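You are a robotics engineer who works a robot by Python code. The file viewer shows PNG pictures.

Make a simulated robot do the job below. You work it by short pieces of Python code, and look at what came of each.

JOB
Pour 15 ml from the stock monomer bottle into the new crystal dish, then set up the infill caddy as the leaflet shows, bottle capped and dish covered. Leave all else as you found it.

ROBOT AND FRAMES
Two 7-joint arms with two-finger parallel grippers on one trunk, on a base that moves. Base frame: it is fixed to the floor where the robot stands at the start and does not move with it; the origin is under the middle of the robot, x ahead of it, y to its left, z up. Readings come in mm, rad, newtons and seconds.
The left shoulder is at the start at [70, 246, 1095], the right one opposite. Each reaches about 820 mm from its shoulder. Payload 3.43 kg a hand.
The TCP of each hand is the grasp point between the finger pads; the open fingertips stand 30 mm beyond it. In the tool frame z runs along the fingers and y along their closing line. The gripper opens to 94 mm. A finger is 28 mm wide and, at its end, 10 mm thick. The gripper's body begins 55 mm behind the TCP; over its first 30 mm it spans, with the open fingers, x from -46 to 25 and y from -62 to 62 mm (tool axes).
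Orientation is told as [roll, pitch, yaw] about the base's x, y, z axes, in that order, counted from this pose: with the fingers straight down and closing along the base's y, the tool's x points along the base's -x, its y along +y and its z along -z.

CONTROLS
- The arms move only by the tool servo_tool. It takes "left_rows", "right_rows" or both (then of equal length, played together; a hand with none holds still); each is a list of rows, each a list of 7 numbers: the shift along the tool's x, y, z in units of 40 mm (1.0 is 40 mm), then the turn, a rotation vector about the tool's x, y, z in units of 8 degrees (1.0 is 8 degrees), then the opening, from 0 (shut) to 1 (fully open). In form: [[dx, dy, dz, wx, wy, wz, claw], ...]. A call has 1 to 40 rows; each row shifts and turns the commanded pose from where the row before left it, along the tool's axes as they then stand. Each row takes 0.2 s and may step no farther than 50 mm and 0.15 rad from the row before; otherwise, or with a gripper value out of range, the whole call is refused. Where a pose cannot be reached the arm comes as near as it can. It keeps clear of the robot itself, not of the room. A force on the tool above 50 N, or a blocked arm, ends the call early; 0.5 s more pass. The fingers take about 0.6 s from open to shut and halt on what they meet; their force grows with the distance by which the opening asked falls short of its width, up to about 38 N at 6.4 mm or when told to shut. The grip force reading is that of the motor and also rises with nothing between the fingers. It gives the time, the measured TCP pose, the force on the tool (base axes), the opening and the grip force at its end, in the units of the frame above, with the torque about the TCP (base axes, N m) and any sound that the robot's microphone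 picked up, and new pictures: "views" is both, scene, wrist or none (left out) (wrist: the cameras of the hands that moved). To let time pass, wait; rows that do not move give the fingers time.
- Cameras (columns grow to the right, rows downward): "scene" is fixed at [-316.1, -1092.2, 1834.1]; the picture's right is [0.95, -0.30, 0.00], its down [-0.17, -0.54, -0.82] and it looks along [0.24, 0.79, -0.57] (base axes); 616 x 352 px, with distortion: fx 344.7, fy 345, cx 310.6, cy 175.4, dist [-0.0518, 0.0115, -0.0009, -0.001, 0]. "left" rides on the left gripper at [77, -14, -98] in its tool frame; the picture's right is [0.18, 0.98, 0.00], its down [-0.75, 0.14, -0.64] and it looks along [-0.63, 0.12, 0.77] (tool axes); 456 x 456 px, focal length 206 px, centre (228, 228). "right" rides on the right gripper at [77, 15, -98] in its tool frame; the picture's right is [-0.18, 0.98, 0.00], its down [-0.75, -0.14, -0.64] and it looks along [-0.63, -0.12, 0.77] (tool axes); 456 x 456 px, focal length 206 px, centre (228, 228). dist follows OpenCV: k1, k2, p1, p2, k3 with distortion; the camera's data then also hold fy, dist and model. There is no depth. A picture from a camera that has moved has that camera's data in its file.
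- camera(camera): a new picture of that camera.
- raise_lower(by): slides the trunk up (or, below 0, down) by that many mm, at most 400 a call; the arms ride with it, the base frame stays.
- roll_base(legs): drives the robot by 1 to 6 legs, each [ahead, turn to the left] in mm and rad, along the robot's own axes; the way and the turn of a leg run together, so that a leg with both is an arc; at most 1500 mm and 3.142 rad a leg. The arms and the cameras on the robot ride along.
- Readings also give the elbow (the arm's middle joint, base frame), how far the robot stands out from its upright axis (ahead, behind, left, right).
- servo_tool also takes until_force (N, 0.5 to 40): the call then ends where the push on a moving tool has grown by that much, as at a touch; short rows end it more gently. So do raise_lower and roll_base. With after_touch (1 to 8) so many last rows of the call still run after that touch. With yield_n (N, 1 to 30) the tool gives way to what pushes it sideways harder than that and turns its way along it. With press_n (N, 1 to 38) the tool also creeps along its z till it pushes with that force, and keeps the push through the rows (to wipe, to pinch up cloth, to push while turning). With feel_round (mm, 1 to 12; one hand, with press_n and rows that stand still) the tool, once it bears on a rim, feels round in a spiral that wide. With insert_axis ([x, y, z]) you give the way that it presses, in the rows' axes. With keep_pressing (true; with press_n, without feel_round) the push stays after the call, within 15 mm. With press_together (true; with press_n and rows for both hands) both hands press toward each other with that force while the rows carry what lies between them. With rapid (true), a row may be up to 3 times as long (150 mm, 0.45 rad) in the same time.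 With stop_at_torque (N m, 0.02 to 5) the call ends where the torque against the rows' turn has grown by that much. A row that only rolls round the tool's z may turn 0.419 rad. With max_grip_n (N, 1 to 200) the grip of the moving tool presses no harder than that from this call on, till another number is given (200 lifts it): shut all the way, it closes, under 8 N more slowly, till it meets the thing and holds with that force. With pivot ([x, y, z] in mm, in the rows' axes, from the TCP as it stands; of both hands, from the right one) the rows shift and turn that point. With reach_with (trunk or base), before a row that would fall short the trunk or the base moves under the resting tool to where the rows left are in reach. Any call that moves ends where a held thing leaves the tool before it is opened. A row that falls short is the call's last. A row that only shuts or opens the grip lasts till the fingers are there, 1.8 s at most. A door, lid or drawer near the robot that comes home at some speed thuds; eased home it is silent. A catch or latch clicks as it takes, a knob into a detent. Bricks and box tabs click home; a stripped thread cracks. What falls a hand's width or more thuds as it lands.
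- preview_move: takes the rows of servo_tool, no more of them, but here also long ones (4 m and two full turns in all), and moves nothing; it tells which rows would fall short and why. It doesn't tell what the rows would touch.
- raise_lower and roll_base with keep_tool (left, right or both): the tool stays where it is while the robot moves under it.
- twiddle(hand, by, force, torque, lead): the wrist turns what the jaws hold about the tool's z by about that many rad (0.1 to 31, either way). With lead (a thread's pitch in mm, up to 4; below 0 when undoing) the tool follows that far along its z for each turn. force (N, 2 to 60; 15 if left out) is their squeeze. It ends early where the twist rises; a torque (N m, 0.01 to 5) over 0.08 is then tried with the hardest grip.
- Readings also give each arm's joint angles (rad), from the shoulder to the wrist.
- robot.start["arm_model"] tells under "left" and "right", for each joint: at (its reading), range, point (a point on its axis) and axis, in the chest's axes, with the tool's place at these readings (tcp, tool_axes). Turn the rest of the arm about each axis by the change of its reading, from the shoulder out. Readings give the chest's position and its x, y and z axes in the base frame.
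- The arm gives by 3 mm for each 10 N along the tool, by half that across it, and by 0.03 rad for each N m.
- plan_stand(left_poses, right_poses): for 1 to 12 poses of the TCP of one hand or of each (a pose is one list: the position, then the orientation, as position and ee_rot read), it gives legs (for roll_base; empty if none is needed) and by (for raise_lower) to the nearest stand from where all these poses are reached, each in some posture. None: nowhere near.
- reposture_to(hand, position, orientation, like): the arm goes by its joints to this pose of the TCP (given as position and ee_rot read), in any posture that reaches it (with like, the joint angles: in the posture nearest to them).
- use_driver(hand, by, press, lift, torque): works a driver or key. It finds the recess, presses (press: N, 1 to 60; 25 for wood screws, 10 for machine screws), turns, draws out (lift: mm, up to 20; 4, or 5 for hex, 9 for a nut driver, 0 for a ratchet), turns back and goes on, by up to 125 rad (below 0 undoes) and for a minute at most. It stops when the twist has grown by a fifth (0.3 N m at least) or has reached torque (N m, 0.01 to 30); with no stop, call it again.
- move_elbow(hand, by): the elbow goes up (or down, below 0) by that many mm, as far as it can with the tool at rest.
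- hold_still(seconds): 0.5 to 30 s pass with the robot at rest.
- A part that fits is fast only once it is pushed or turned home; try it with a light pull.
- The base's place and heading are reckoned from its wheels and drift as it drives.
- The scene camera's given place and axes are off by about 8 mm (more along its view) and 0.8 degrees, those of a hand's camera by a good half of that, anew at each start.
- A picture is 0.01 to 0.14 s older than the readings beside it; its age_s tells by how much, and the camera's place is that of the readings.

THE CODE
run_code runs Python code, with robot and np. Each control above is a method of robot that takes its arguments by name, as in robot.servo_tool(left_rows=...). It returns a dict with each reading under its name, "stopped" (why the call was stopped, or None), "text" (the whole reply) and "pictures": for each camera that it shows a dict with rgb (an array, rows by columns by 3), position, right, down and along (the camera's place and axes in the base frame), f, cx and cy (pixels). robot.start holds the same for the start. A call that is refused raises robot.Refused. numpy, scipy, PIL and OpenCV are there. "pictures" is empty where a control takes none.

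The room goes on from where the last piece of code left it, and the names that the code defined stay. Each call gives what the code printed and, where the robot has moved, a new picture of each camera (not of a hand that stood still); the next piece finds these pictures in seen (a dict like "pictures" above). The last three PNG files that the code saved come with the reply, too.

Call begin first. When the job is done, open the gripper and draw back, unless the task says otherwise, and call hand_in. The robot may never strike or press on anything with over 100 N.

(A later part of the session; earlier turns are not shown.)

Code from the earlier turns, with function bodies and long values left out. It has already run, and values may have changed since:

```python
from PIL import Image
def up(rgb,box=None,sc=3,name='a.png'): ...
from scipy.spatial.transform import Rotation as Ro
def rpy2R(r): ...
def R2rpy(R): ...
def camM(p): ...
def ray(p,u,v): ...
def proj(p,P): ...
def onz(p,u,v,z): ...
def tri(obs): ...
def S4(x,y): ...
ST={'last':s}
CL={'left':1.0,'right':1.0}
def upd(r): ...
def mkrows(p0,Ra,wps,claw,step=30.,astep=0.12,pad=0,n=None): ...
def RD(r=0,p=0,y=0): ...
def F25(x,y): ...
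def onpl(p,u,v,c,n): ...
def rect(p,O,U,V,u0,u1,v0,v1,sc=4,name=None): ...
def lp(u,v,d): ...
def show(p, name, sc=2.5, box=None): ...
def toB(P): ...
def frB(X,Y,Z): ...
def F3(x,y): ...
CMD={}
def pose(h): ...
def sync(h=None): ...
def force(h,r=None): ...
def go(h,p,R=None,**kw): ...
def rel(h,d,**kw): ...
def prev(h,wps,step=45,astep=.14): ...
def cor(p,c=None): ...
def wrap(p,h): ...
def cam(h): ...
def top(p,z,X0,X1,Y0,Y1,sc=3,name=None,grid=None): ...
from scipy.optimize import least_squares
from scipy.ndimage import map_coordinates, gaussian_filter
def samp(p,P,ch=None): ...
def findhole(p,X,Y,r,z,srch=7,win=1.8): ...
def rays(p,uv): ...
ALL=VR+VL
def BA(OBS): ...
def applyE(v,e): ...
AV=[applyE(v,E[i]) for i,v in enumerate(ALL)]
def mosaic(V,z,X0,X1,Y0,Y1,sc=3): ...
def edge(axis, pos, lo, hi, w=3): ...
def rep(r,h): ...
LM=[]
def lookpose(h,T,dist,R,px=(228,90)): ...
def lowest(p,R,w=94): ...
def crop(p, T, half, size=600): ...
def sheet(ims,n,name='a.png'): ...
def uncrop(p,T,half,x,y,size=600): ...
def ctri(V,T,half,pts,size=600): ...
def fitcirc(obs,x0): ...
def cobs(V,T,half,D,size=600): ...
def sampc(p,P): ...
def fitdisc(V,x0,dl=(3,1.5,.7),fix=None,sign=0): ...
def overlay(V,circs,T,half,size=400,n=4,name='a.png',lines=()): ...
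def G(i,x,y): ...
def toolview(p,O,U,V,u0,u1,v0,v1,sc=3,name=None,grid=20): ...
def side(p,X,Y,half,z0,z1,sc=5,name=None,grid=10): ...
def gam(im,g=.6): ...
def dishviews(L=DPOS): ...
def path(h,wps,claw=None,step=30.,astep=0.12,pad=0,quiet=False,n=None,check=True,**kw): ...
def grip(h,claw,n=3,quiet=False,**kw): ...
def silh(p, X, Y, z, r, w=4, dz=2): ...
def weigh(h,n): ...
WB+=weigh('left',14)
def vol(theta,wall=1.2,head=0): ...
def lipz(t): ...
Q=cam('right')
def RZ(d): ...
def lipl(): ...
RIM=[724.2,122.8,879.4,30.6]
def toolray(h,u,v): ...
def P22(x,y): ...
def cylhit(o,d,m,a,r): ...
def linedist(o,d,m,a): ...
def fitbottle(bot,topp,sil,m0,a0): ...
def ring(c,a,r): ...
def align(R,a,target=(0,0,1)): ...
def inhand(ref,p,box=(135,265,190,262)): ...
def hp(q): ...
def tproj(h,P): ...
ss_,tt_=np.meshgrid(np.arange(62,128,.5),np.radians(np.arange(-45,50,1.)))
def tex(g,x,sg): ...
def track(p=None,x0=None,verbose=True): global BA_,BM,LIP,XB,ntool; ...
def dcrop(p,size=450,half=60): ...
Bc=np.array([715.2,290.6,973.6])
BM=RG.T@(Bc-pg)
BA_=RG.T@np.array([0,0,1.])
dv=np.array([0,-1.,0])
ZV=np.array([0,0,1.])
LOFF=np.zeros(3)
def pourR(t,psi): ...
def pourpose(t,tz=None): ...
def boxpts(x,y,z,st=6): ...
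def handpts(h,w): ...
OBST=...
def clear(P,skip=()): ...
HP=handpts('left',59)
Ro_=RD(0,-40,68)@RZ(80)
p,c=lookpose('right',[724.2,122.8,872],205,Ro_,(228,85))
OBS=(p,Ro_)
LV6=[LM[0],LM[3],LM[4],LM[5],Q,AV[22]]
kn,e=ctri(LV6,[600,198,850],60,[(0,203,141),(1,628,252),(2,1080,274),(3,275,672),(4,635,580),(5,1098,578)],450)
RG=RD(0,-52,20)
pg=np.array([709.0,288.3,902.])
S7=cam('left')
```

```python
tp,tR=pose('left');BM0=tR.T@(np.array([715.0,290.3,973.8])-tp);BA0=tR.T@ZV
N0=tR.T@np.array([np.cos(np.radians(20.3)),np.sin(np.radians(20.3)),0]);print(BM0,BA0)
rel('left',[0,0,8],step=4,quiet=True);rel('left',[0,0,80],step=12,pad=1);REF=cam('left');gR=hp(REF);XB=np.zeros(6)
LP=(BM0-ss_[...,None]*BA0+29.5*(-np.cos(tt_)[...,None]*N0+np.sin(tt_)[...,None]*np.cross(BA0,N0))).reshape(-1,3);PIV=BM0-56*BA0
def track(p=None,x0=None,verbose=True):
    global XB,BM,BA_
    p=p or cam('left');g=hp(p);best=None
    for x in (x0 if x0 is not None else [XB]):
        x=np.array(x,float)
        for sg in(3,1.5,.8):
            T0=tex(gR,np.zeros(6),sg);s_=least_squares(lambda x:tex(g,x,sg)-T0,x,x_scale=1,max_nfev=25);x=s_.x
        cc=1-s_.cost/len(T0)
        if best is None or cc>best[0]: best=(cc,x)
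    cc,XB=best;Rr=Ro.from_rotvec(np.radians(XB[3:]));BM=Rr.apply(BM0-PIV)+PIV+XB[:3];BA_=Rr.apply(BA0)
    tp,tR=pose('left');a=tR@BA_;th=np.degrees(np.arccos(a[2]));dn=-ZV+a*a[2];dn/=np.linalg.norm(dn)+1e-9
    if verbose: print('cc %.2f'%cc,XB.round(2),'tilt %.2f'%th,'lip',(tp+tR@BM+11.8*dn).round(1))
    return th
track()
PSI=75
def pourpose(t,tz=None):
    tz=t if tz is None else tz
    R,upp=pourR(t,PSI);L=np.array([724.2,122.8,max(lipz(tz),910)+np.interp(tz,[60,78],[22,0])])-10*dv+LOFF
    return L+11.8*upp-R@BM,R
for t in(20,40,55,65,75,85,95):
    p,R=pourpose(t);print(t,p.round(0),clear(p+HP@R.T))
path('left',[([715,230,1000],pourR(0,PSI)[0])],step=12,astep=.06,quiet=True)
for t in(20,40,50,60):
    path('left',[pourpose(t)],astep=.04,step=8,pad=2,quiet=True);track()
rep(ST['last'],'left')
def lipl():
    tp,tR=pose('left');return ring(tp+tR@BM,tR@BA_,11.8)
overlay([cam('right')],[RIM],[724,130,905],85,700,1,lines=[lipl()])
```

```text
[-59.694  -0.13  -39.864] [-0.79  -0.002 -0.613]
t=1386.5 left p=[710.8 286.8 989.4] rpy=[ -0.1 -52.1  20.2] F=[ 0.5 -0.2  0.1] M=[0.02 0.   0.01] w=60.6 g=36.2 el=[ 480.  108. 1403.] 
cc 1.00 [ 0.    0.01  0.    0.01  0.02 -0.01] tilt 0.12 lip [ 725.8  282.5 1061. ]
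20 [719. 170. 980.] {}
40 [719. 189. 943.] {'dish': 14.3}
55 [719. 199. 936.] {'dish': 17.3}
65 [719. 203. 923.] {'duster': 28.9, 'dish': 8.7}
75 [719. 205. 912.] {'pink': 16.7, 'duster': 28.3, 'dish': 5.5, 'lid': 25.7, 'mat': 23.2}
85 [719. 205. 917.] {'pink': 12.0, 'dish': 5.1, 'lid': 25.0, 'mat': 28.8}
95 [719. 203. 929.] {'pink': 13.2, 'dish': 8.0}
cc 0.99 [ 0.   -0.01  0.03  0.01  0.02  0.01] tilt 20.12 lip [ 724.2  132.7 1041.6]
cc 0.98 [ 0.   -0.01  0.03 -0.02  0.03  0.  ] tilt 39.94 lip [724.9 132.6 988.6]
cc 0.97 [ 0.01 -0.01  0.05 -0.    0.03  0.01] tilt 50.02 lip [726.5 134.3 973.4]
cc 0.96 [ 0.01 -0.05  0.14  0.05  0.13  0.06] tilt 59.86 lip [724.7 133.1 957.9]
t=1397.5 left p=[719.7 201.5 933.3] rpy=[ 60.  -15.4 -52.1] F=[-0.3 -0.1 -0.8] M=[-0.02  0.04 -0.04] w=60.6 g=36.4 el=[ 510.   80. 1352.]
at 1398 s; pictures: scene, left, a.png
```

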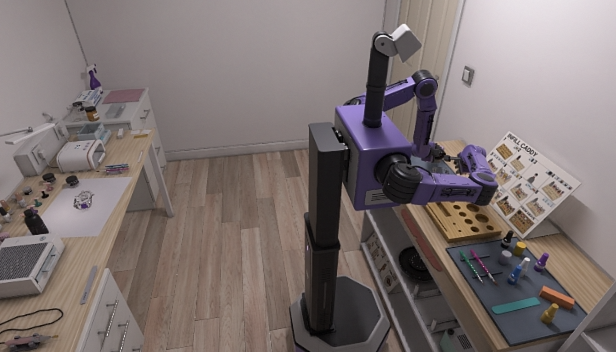

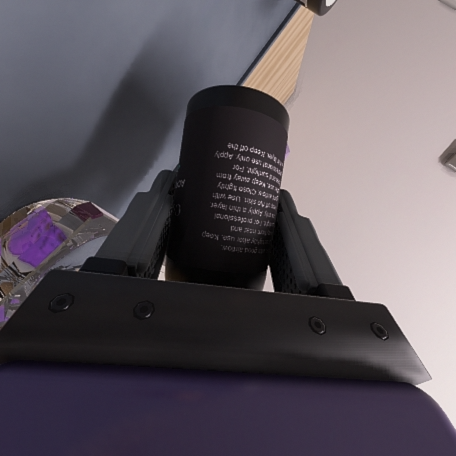

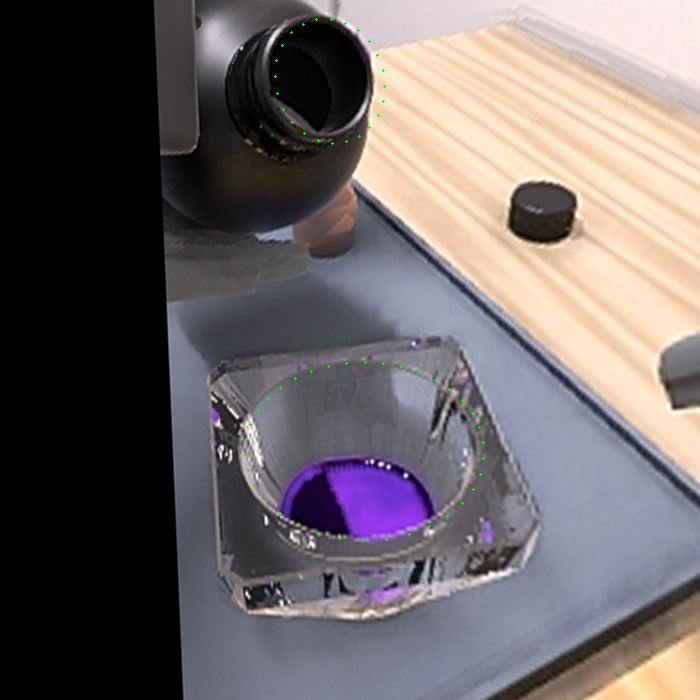

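```python
def rawgo(h,wps,n=None,hold=0,step=6,astep=.03):
    p,R=CMD[h];rows=[]
    for w in wps:
        if isinstance(w,int): rows+=[[0,0,0,0,0,0,CL[h]]]*w
        else: rows+=mkrows(p,R,[w],CL[h],step,astep,0,n);p,R=w
    r=upd(robot.servo_tool(**{h+'_rows':rows}));CMD[h]=(np.array(p),R)
    if r['stopped'] or 'short' in r['text']: rep(r,h);sync(h);raise RuntimeError('problem')
    return r
def band(p):
    P=np.array([[724.2+r*np.cos(t),122.8+r*np.sin(t),z] for z,r in((848.5,24.5),(850,25),(852,25.5),(854,26)) for t in np.radians(np.arange(35,100,3.))])
    q=proj(p,P);return np.stack([map_coordinates(p['rgb'][...,c].astype(float),[q[:,1],q[:,0]],order=1) for c in range(3)],-1).reshape(4,-1,3).mean(1)
def purp(p): b=band(p);return ((b[:,0]+b[:,2])/2-b[:,1]).round(1)
def pcrop(p,size=400): return crop(p,[724,126,885],55,size)
LOG=[]
def pulse(t,hold=1,back=5,peak=True):
    pre=pourpose(t-back,t);top_=pourpose(t)
    rawgo('left',[pre,1],step=6,astep=.03)
    if peak:
        r=rawgo('left',[top_,hold],astep=.03);t0=r['time'];tl=np.degrees(np.arccos((pose('left')[1]@BA_)[2]));pk=robot.camera(camera='right')['pictures']['right']
        r=rawgo('left',[pre,5],astep=.05);pk=wrap(pk,'right')
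    else:
        r=rawgo('left',[top_,hold,pre,5],astep=.045);pk=None;tl=np.nan
    af=cam('right');LOG.append((t,hold,pk,af));print('pulse',t,'read %.2f'%tl,'purple',purp(af),'t',r['time']);return pk,af
print(prev('left',[pourpose(t) for t in(65,70,75,80,85,90,95)]))
B0=cam('right');b0=purp(B0);print(b0);ims=[]
for t in(64,66,68,70,72,74):
    pk,af=pulse(t);ims+=[pcrop(pk)]
    if (purp(af)-b0).max()>6: print('change');break
sheet(ims+[pcrop(af)],4);track()
```

```text
every row is in reach
True
[16.5  7.4  5.6  5.3]
pulse 64 read 63.88 purple [14.4  6.3  5.   5.1] t 1401.2
pulse 66 read 65.97 purple [13.5  6.   4.4  4.3] t 1404.6
pulse 68 read 67.82 purple [14.2  6.   4.5  4.4] t 1407.9
pulse 70 read 69.96 purple [14.   6.3  4.6  4.8] t 1411.4
pulse 72 read 71.83 purple [10.4  4.9  4.5  4.3] t 1414.7
pulse 74 read 73.88 purple [11.   5.3  4.7  4.7] t 1418.2
cc 0.93 [-0.   -0.03  0.16  0.03 -0.04  0.05] tilt 68.73 lip [725.  133.3 921.2]
at 1418 s; pictures: scene, left, a.png
```

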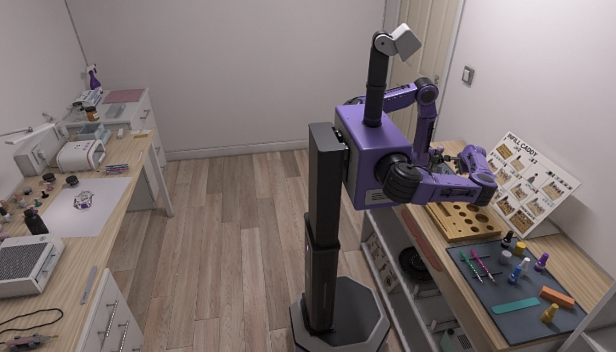

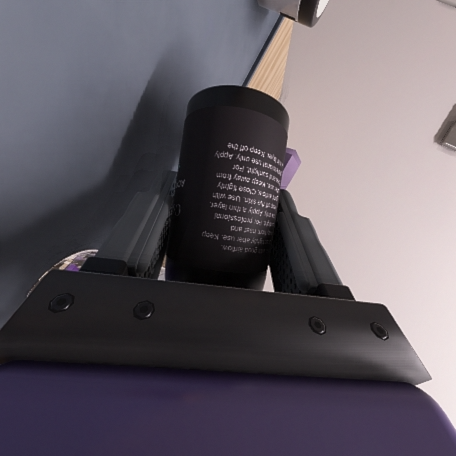

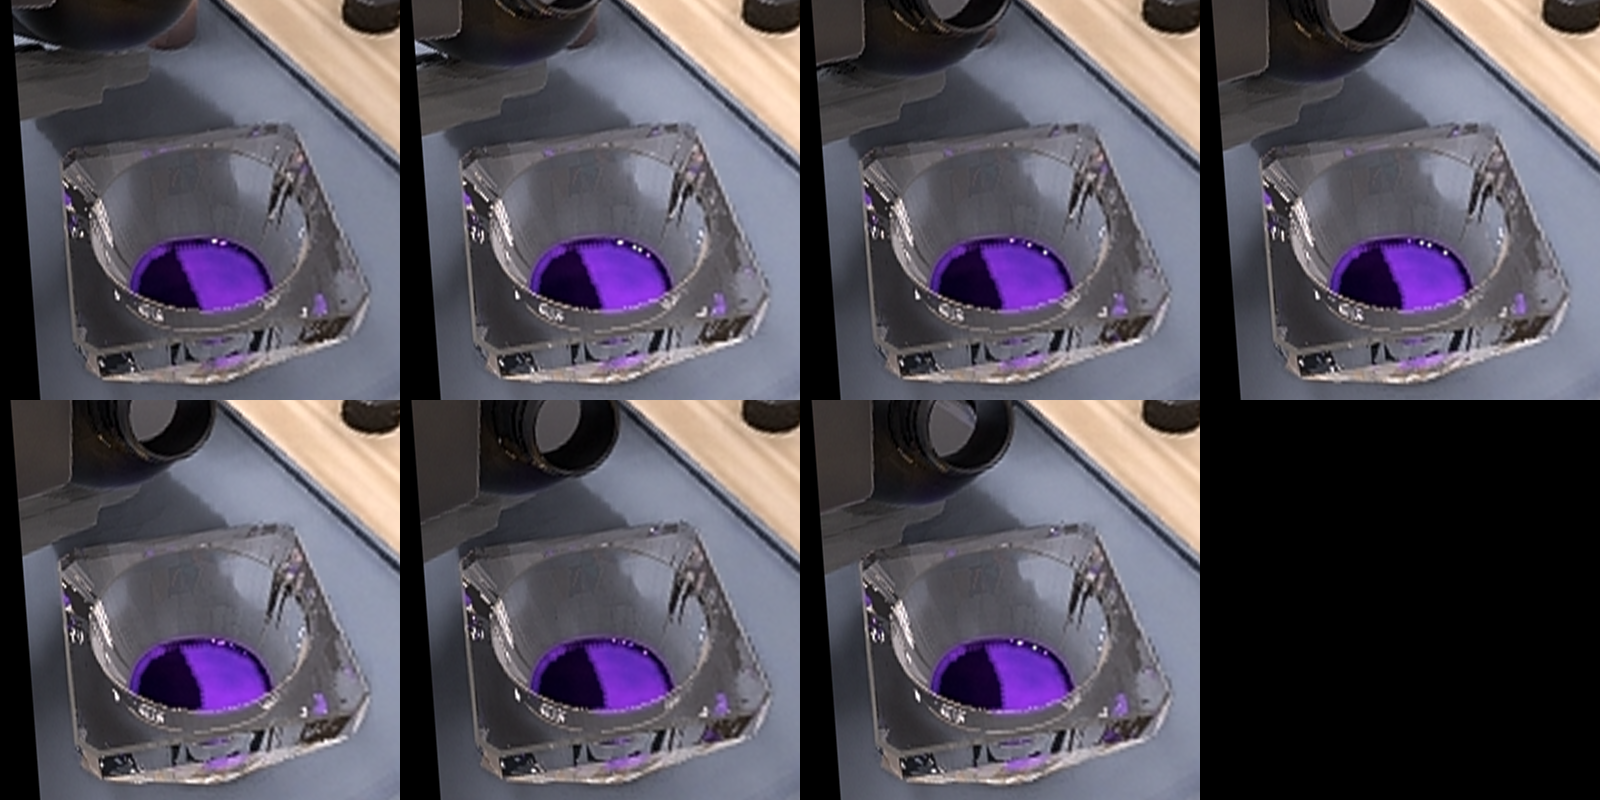

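```python
def pcrop(p,size=520): return gam(crop(p,[724,126,893],55,size),.8)
ims=[];im2=[]
for t in(76,77.5,79):
    pk,af=pulse(t);ims+=[pcrop(pk)];im2+=[pcrop(af)]
sheet(ims+im2,3)
```

```text
pulse 76 read 76.01 purple [11.8  5.3  4.6  4.6] t 1422.3
pulse 77.5 read 77.38 purple [10.9  5.2  4.5  4.4] t 1425.8
pulse 79 read 79.05 purple [11.9  5.5  4.6  4.8] t 1429.3
at 1429 s; pictures: scene, left, a.png
```

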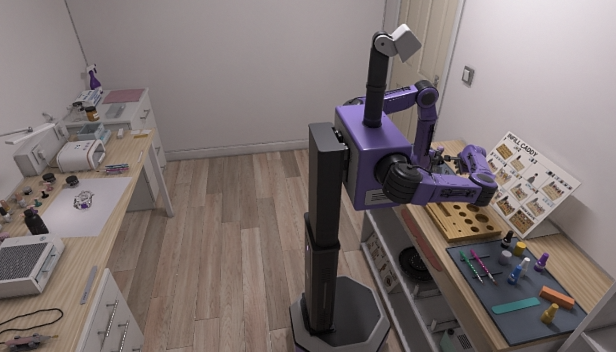

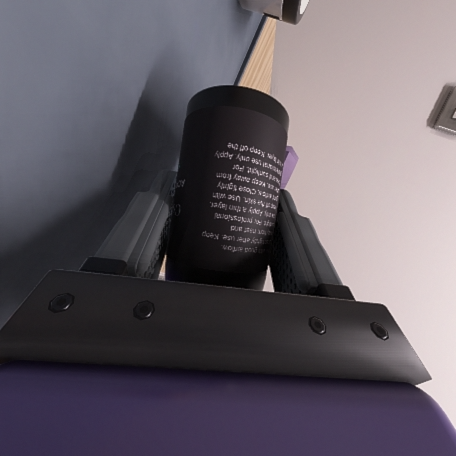

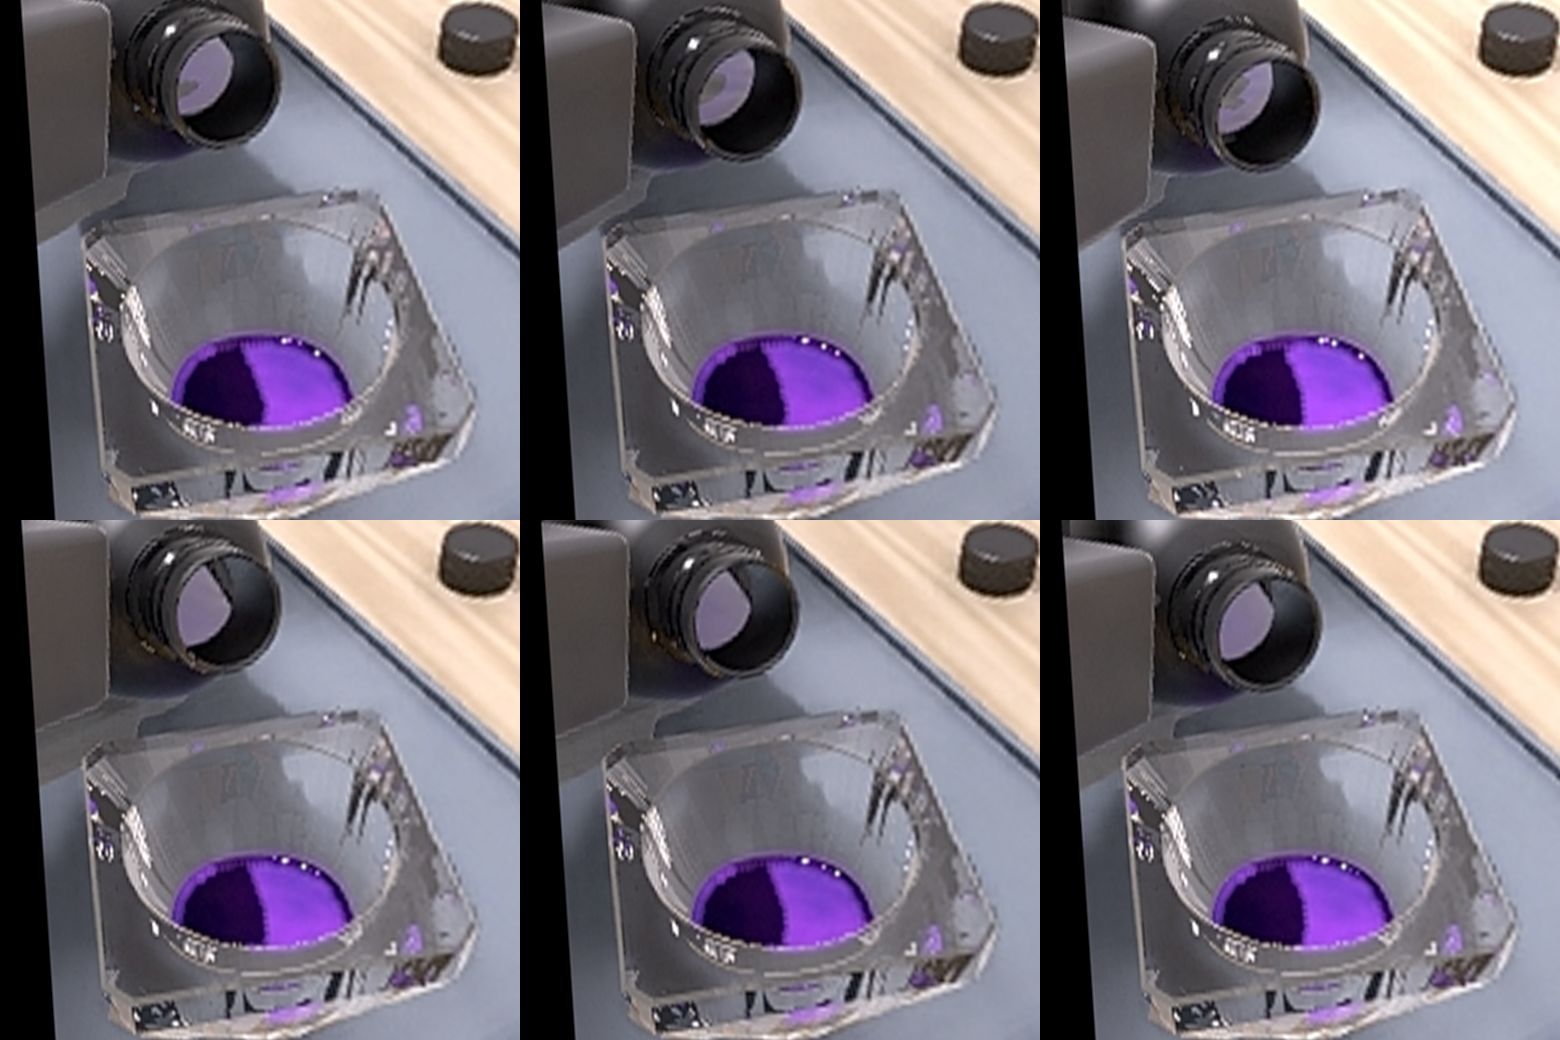

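```python
ims=[];im2=[]
for t in(80.5,82):
    pk,af=pulse(t);ims+=[pcrop(pk)];im2+=[pcrop(af)]
sheet(ims+im2,2)
```

```text
pulse 80.5 read 80.33 purple [11.2  5.2  4.3  4.2] t 1432.8
pulse 82 read 81.93 purple [11.2  5.2  4.3  4.5] t 1436.1
at 1436 s; pictures: scene, a.png
```

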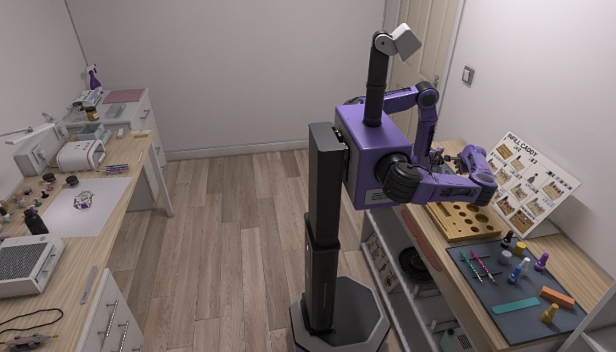

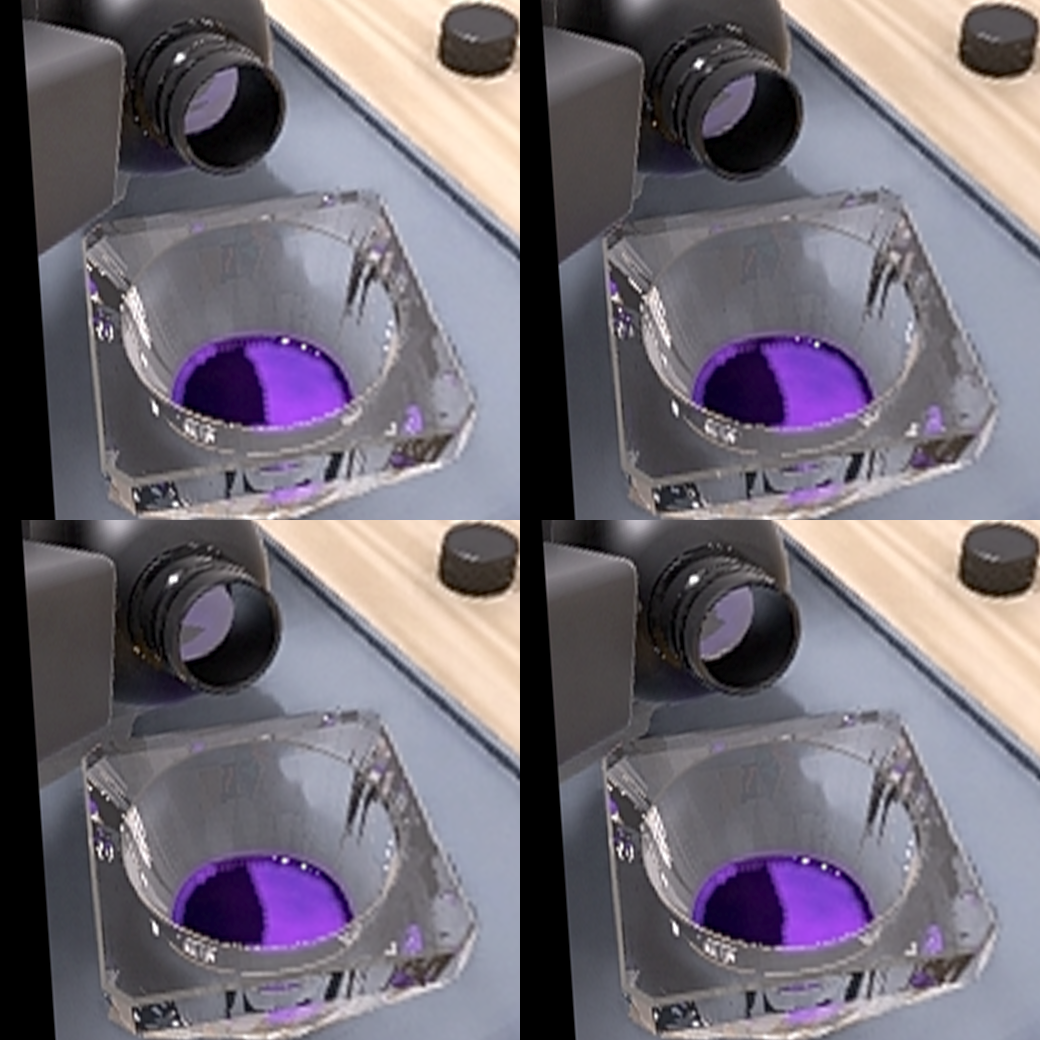

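```python
ims=[];im2=[]
for t in(83,84):
    pk,af=pulse(t);ims+=[pcrop(pk)];im2+=[pcrop(af)]
sheet(ims+im2,2)
```

```text
pulse 83 read 82.82 purple [10.6  5.   4.3  4.1] t 1439.7
pulse 84 read 83.71 purple [11.4  5.3  4.5  4.5] t 1443.0
at 1443 s; pictures: scene, left, a.png
```

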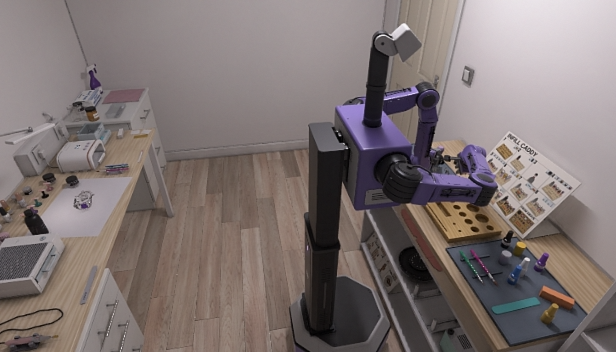

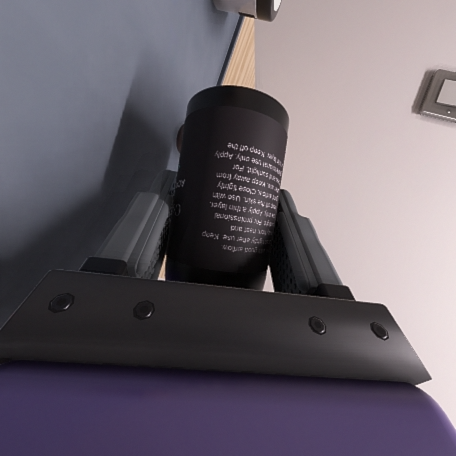

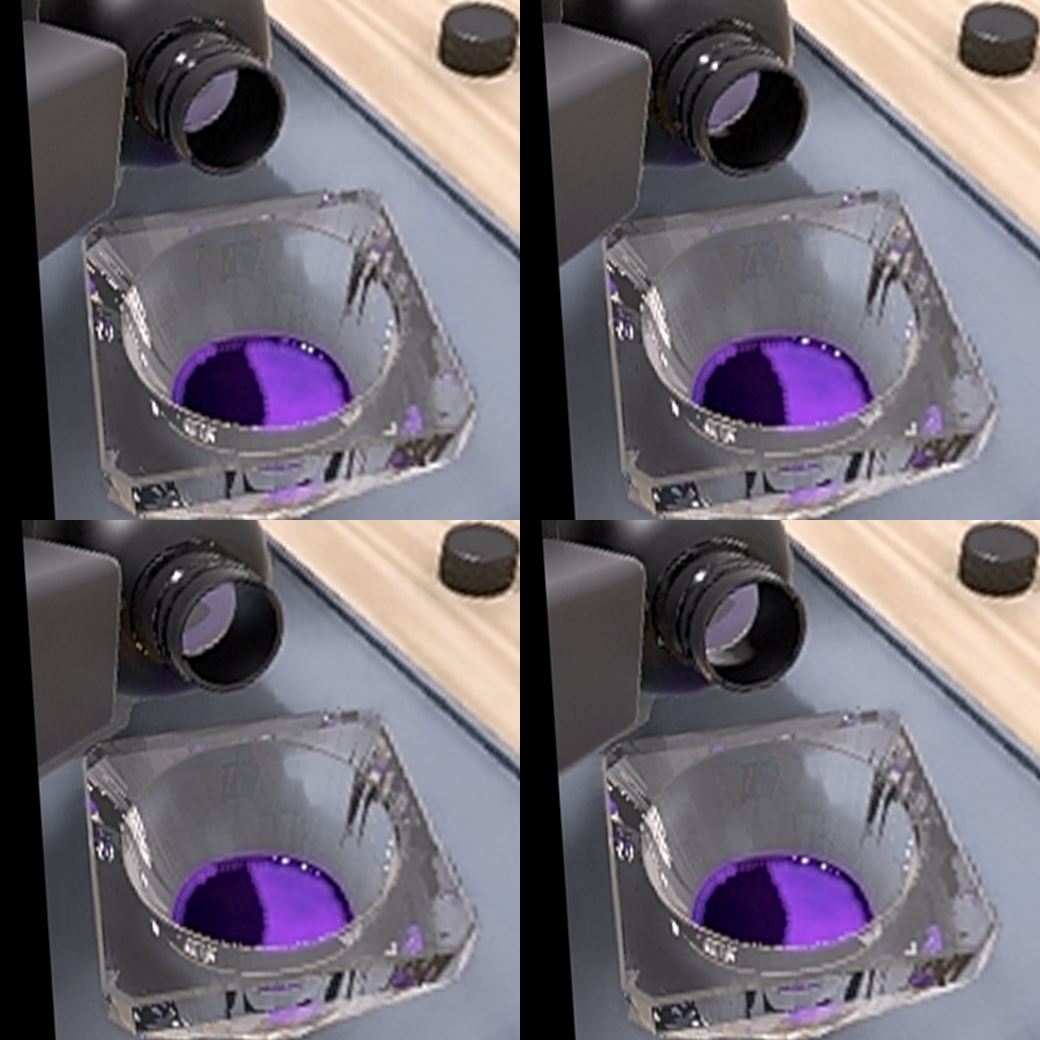

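```python
ims=[];im2=[]
for t in(85,86):
    pk,af=pulse(t);ims+=[pcrop(pk)];im2+=[pcrop(af)]
sheet(ims+im2,2)
```

```text
pulse 85 read 84.93 purple [10.5  5.1  4.3  4.1] t 1446.5
pulse 86 read 85.81 purple [11.7  5.6  5.   5.3] t 1449.7
at 1450 s; pictures: scene, a.png
```

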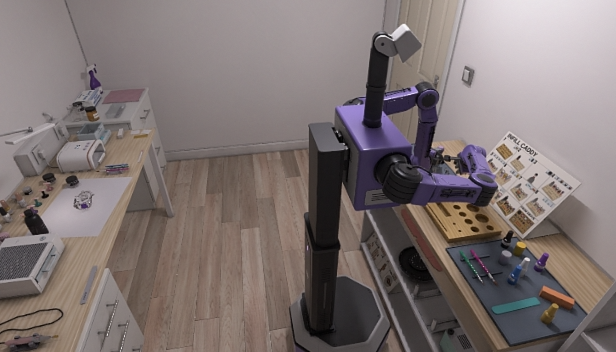

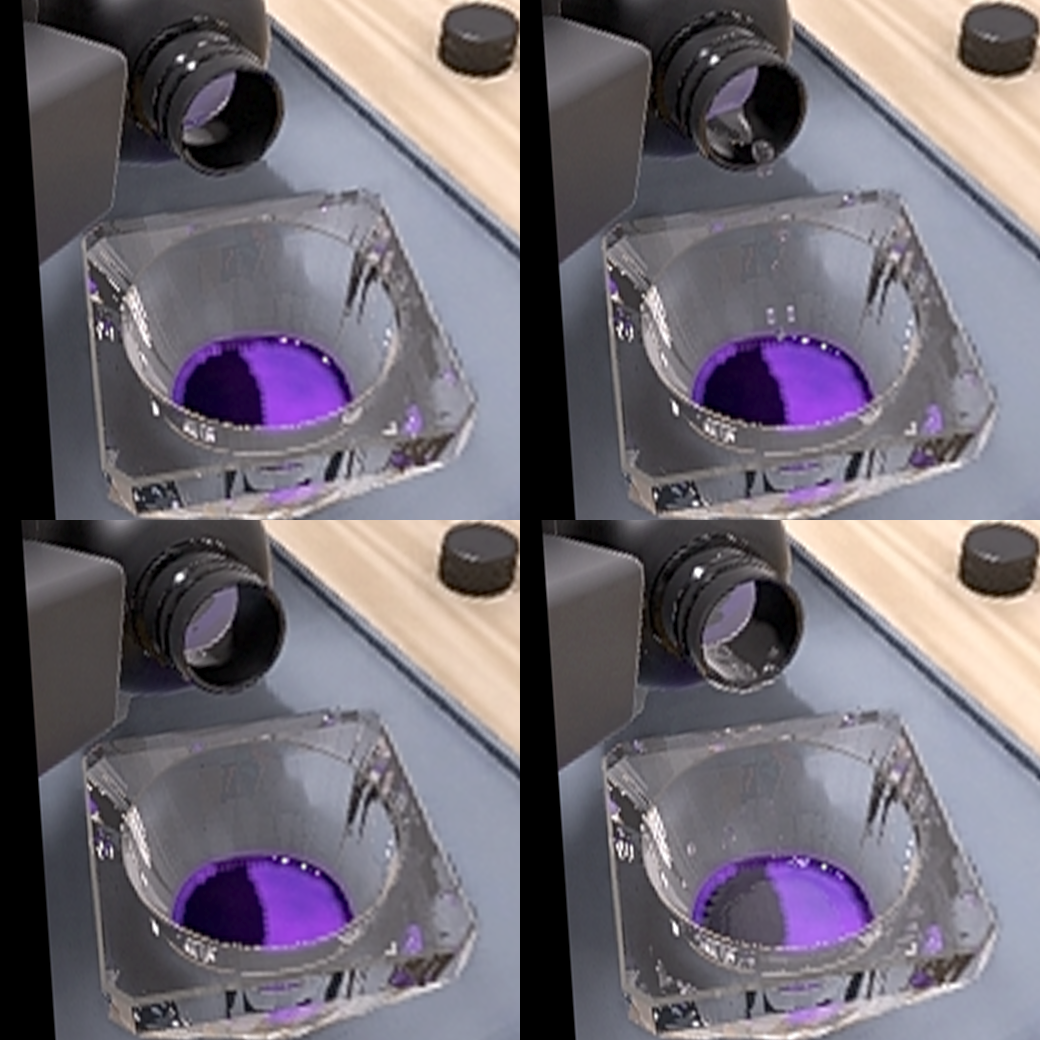

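```python
upd(robot.hold_still(seconds=3));N1=cam('right')
def dz(p,size=760): return gam(crop(p,[724.2,122.8,862],40,size),.8)
sheet([dz(LOG[-2][3]),dz(N1)],2);Image.fromarray(pcrop(N1,700)).save('b.png')
```

```text
at 1453 s; pictures: scene, a.png, b.png
```

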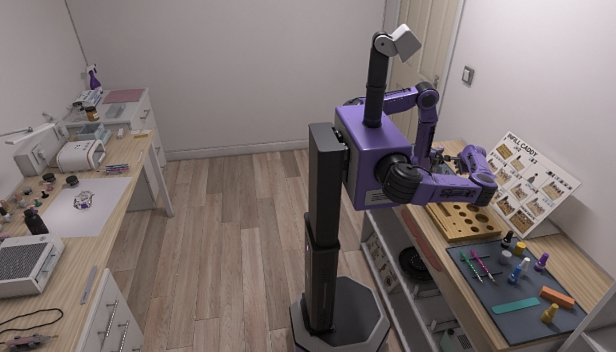

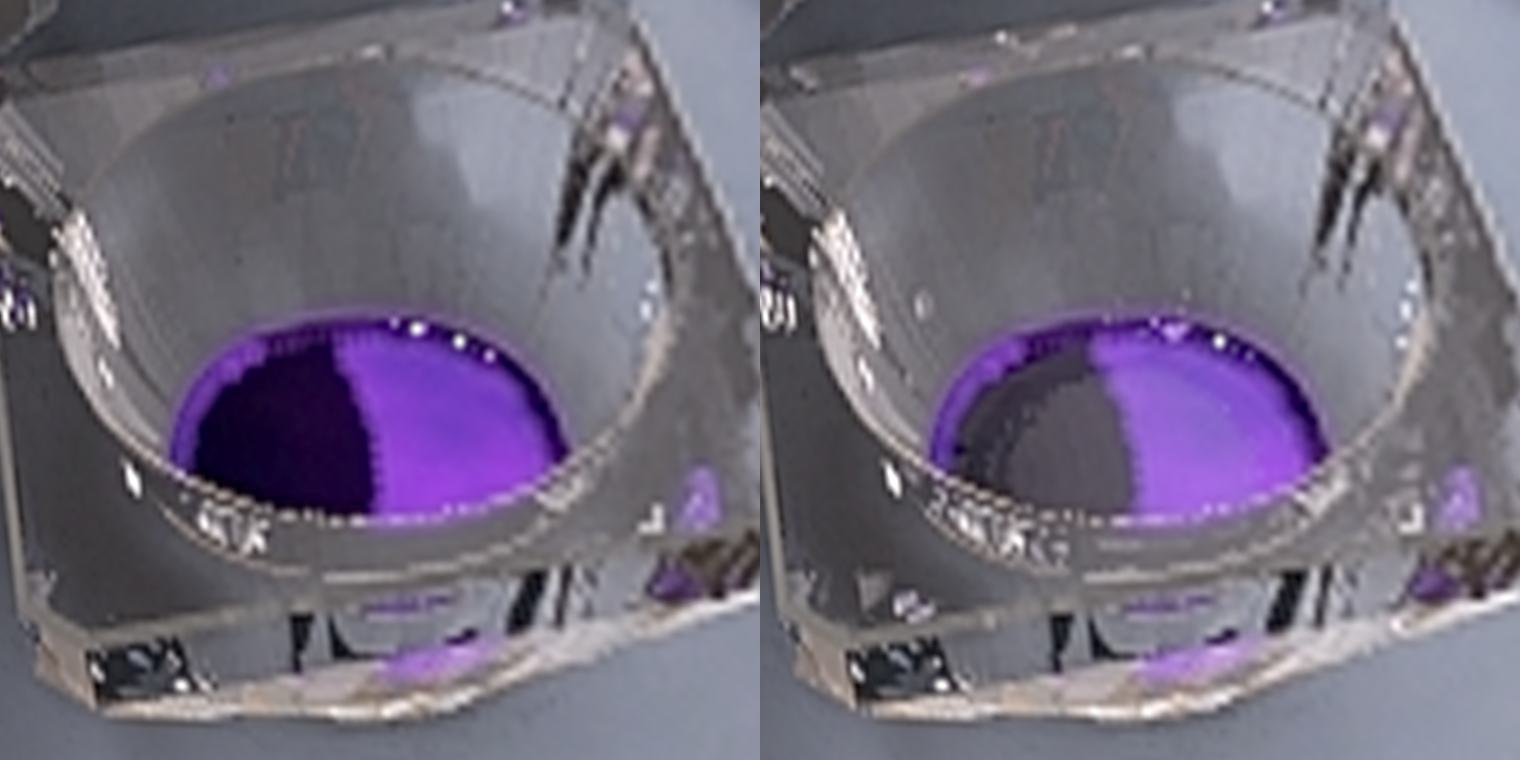

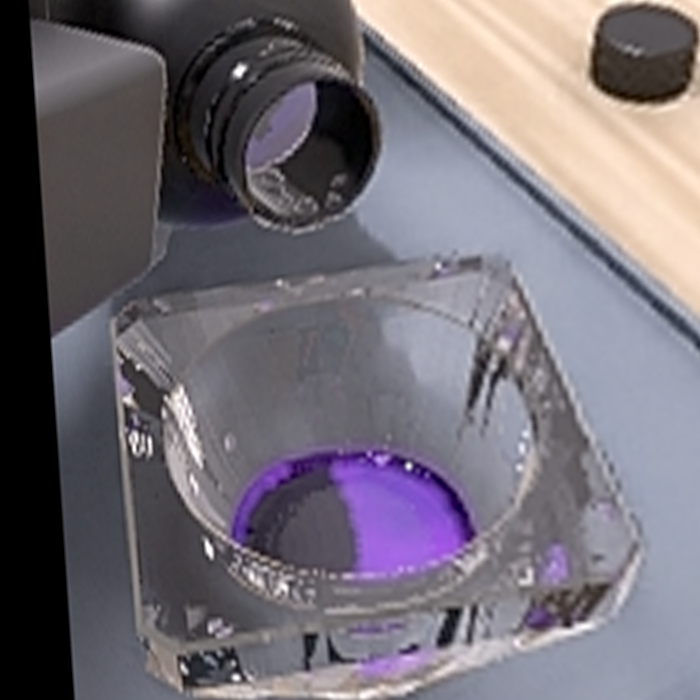

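```python
LOFF=np.array([0,-3.,0])
pk,af=pulse(86,hold=7);upd(robot.hold_still(seconds=3));N2=cam('right')
sheet([pcrop(pk,760),dz(N2)],2)
```

```text
pulse 86 read 85.84 purple [10.   4.8  4.2  4.1] t 1457.2
at 1460 s; pictures: scene, left, a.png
```

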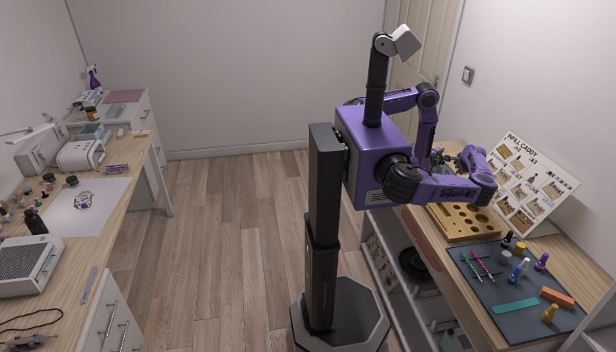

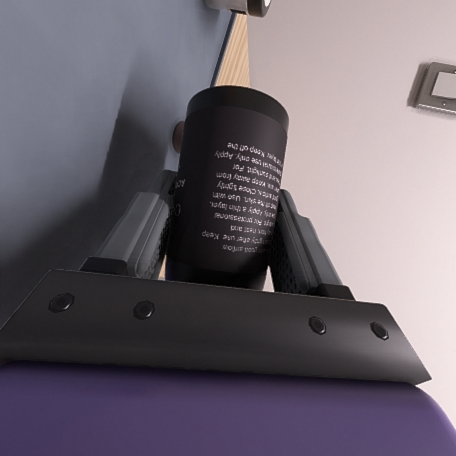

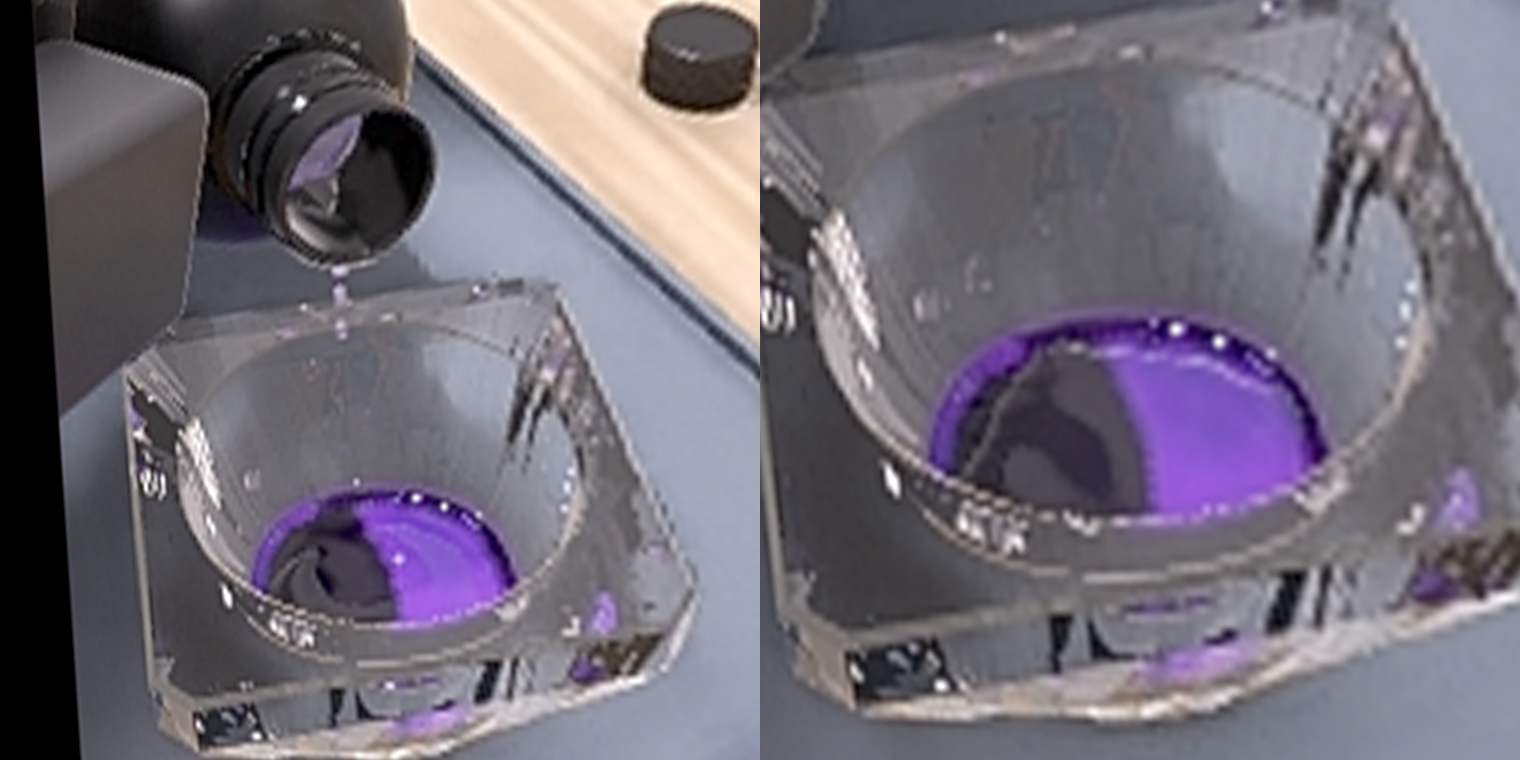

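```python
pk,af=pulse(86.6,hold=7);upd(robot.hold_still(seconds=4));N3=cam('right')
sheet([pcrop(pk,760),dz(N3)],2)
```

```text
pulse 86.6 read 86.56 purple [10.4  5.5  4.7  4.4] t 1464.7
at 1469 s; pictures: scene, a.png
```

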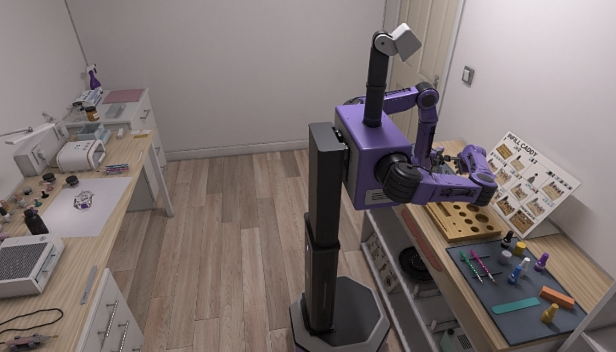

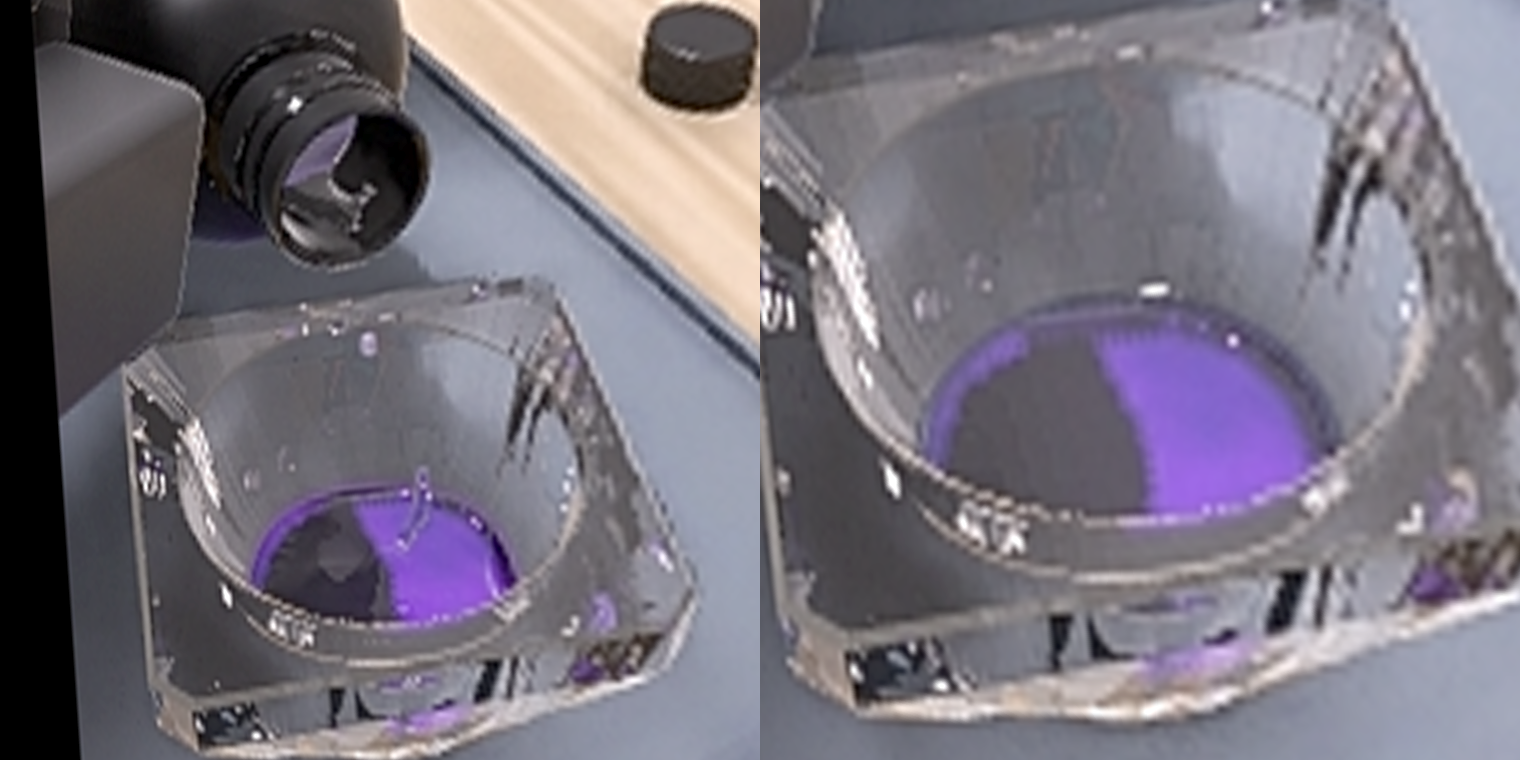

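```python
path('left',[pourpose(70,78)],astep=.03,step=6,pad=2)
W1=weigh('left',20);print('poured g',(np.mean(W1)-np.mean(WB))/9.81e-3)
N3b=cam('right');track()
```

```text
t=1470.6 left p=[721.1 201.6 900.2] rpy=[ 66.5  -7.1 -52.9] F=[-0.5  0.2 -0.7] M=[-0.02  0.06 -0.01] w=60.6 g=36.6 el=[ 530.  120. 1309.] 
Fz -1.27 +- 0.0065 [-1.08, -1.28, -1.32, -1.28, -1.3, -1.31, -1.28, -1.27, -1.31, -1.24, -1.26, -1.26, -1.31, -1.22, -1.28, -1.31, -1.25, -1.28, -1.24, -1.32]
poured g 5.8188922867822
cc 0.92 [ 0.13  0.1   0.57 -0.04 -4.72 -0.19] tilt 69.05 lip [722.2 130.1 913.1]
at 2071 s; pictures: scene, left
```

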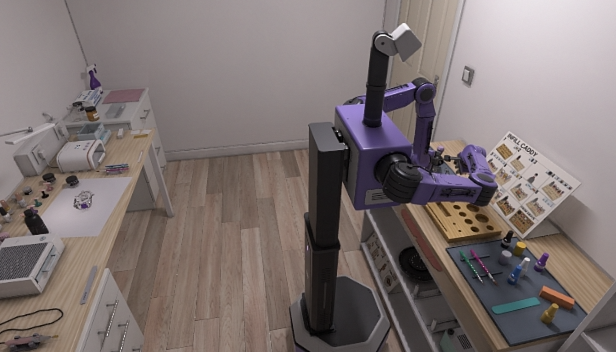

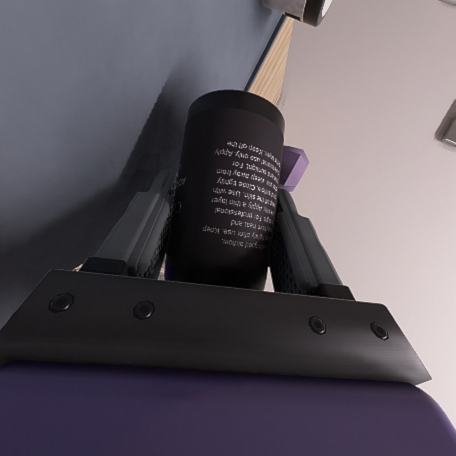

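```python
p,R=CMD['left'];print(clear(p+HP@R.T))
rel('left',[0,0,20],step=5,pad=3);track();N3c=cam('right')
sheet([pcrop(N3,520),pcrop(N3b,520),pcrop(N3c,520)],3)
```

```text
{'pink': 9.6, 'duster': 28.3, 'dish': 0.5, 'lid': 20.6, 'knob': 21.9, 'mat': 9.3}
t=2072.1 left p=[722.5 201.8 920.1] rpy=[ 66.6  -7.2 -53. ] F=[ 0.2 -0.7 -0.8] M=[-0.    0.02 -0.01] w=60.6 g=36.7 el=[ 524.  120. 1324.] 
cc 0.92 [ 0.15  0.09  0.51 -0.04 -4.77 -0.19] tilt 69.04 lip [723.2 130.8 933.1]
at 2072 s; pictures: scene, left, a.png
```

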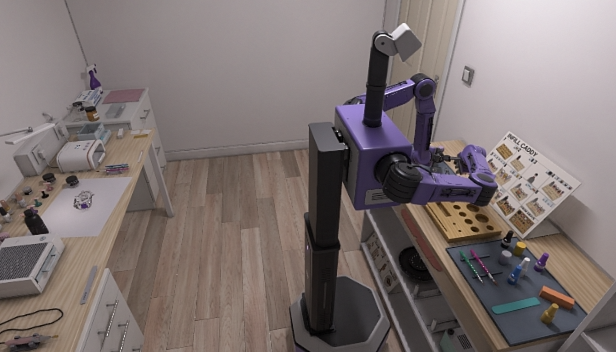

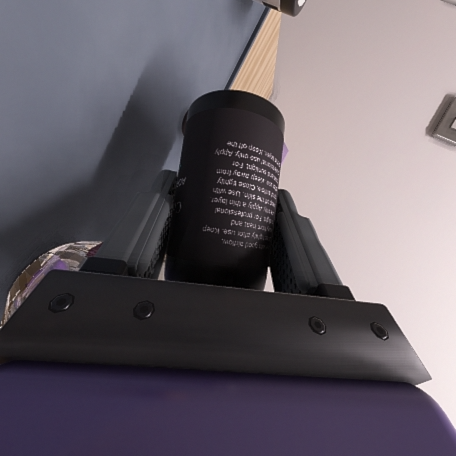

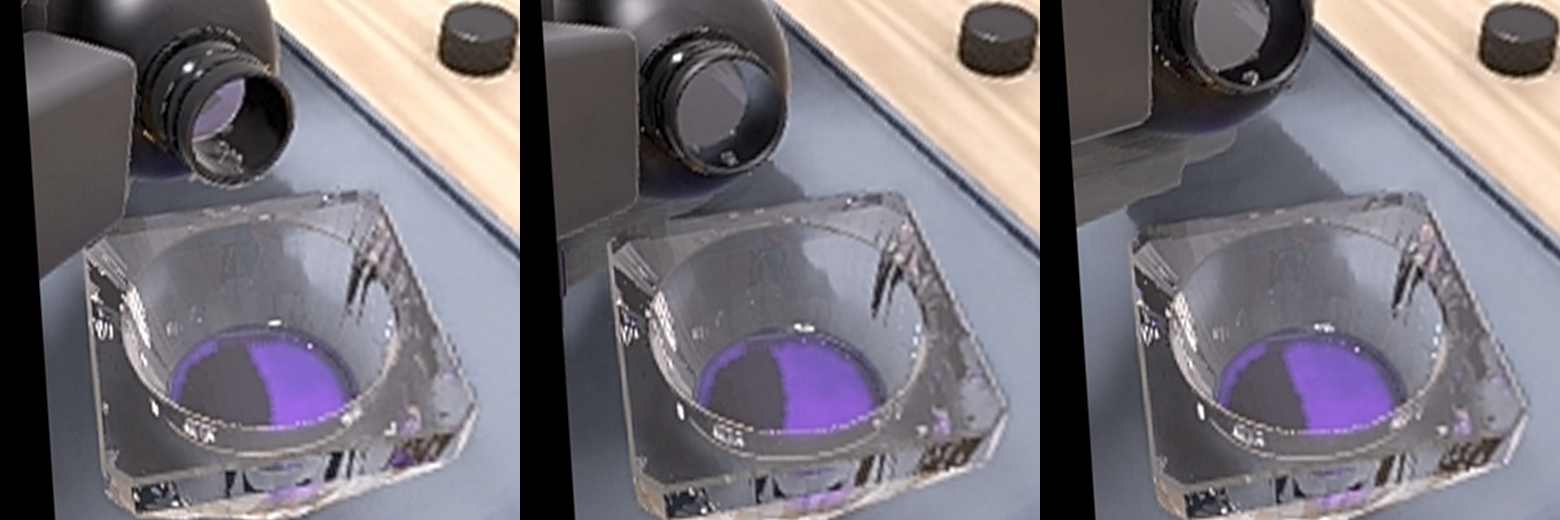

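```python
W2=weigh('left',16);print('poured g',(np.mean(W2)-np.mean(WB))/9.81e-3);track()
N3d=cam('right');sheet([dz(N3d)],1)
```

```text
Fz -1.2831 +- 0.0072 [-1.3, -1.27, -1.28, -1.32, -1.26, -1.29, -1.28, -1.31, -1.32, -1.29, -1.24, -1.24, -1.29, -1.31, -1.24, -1.29]
poured g 4.480971797485558
cc 0.92 [ 0.2   0.22  0.87 -0.09 -7.78 -0.38] tilt 68.30 lip [720.3 131.4 933.8]
at 2552 s; pictures: scene, a.png
```

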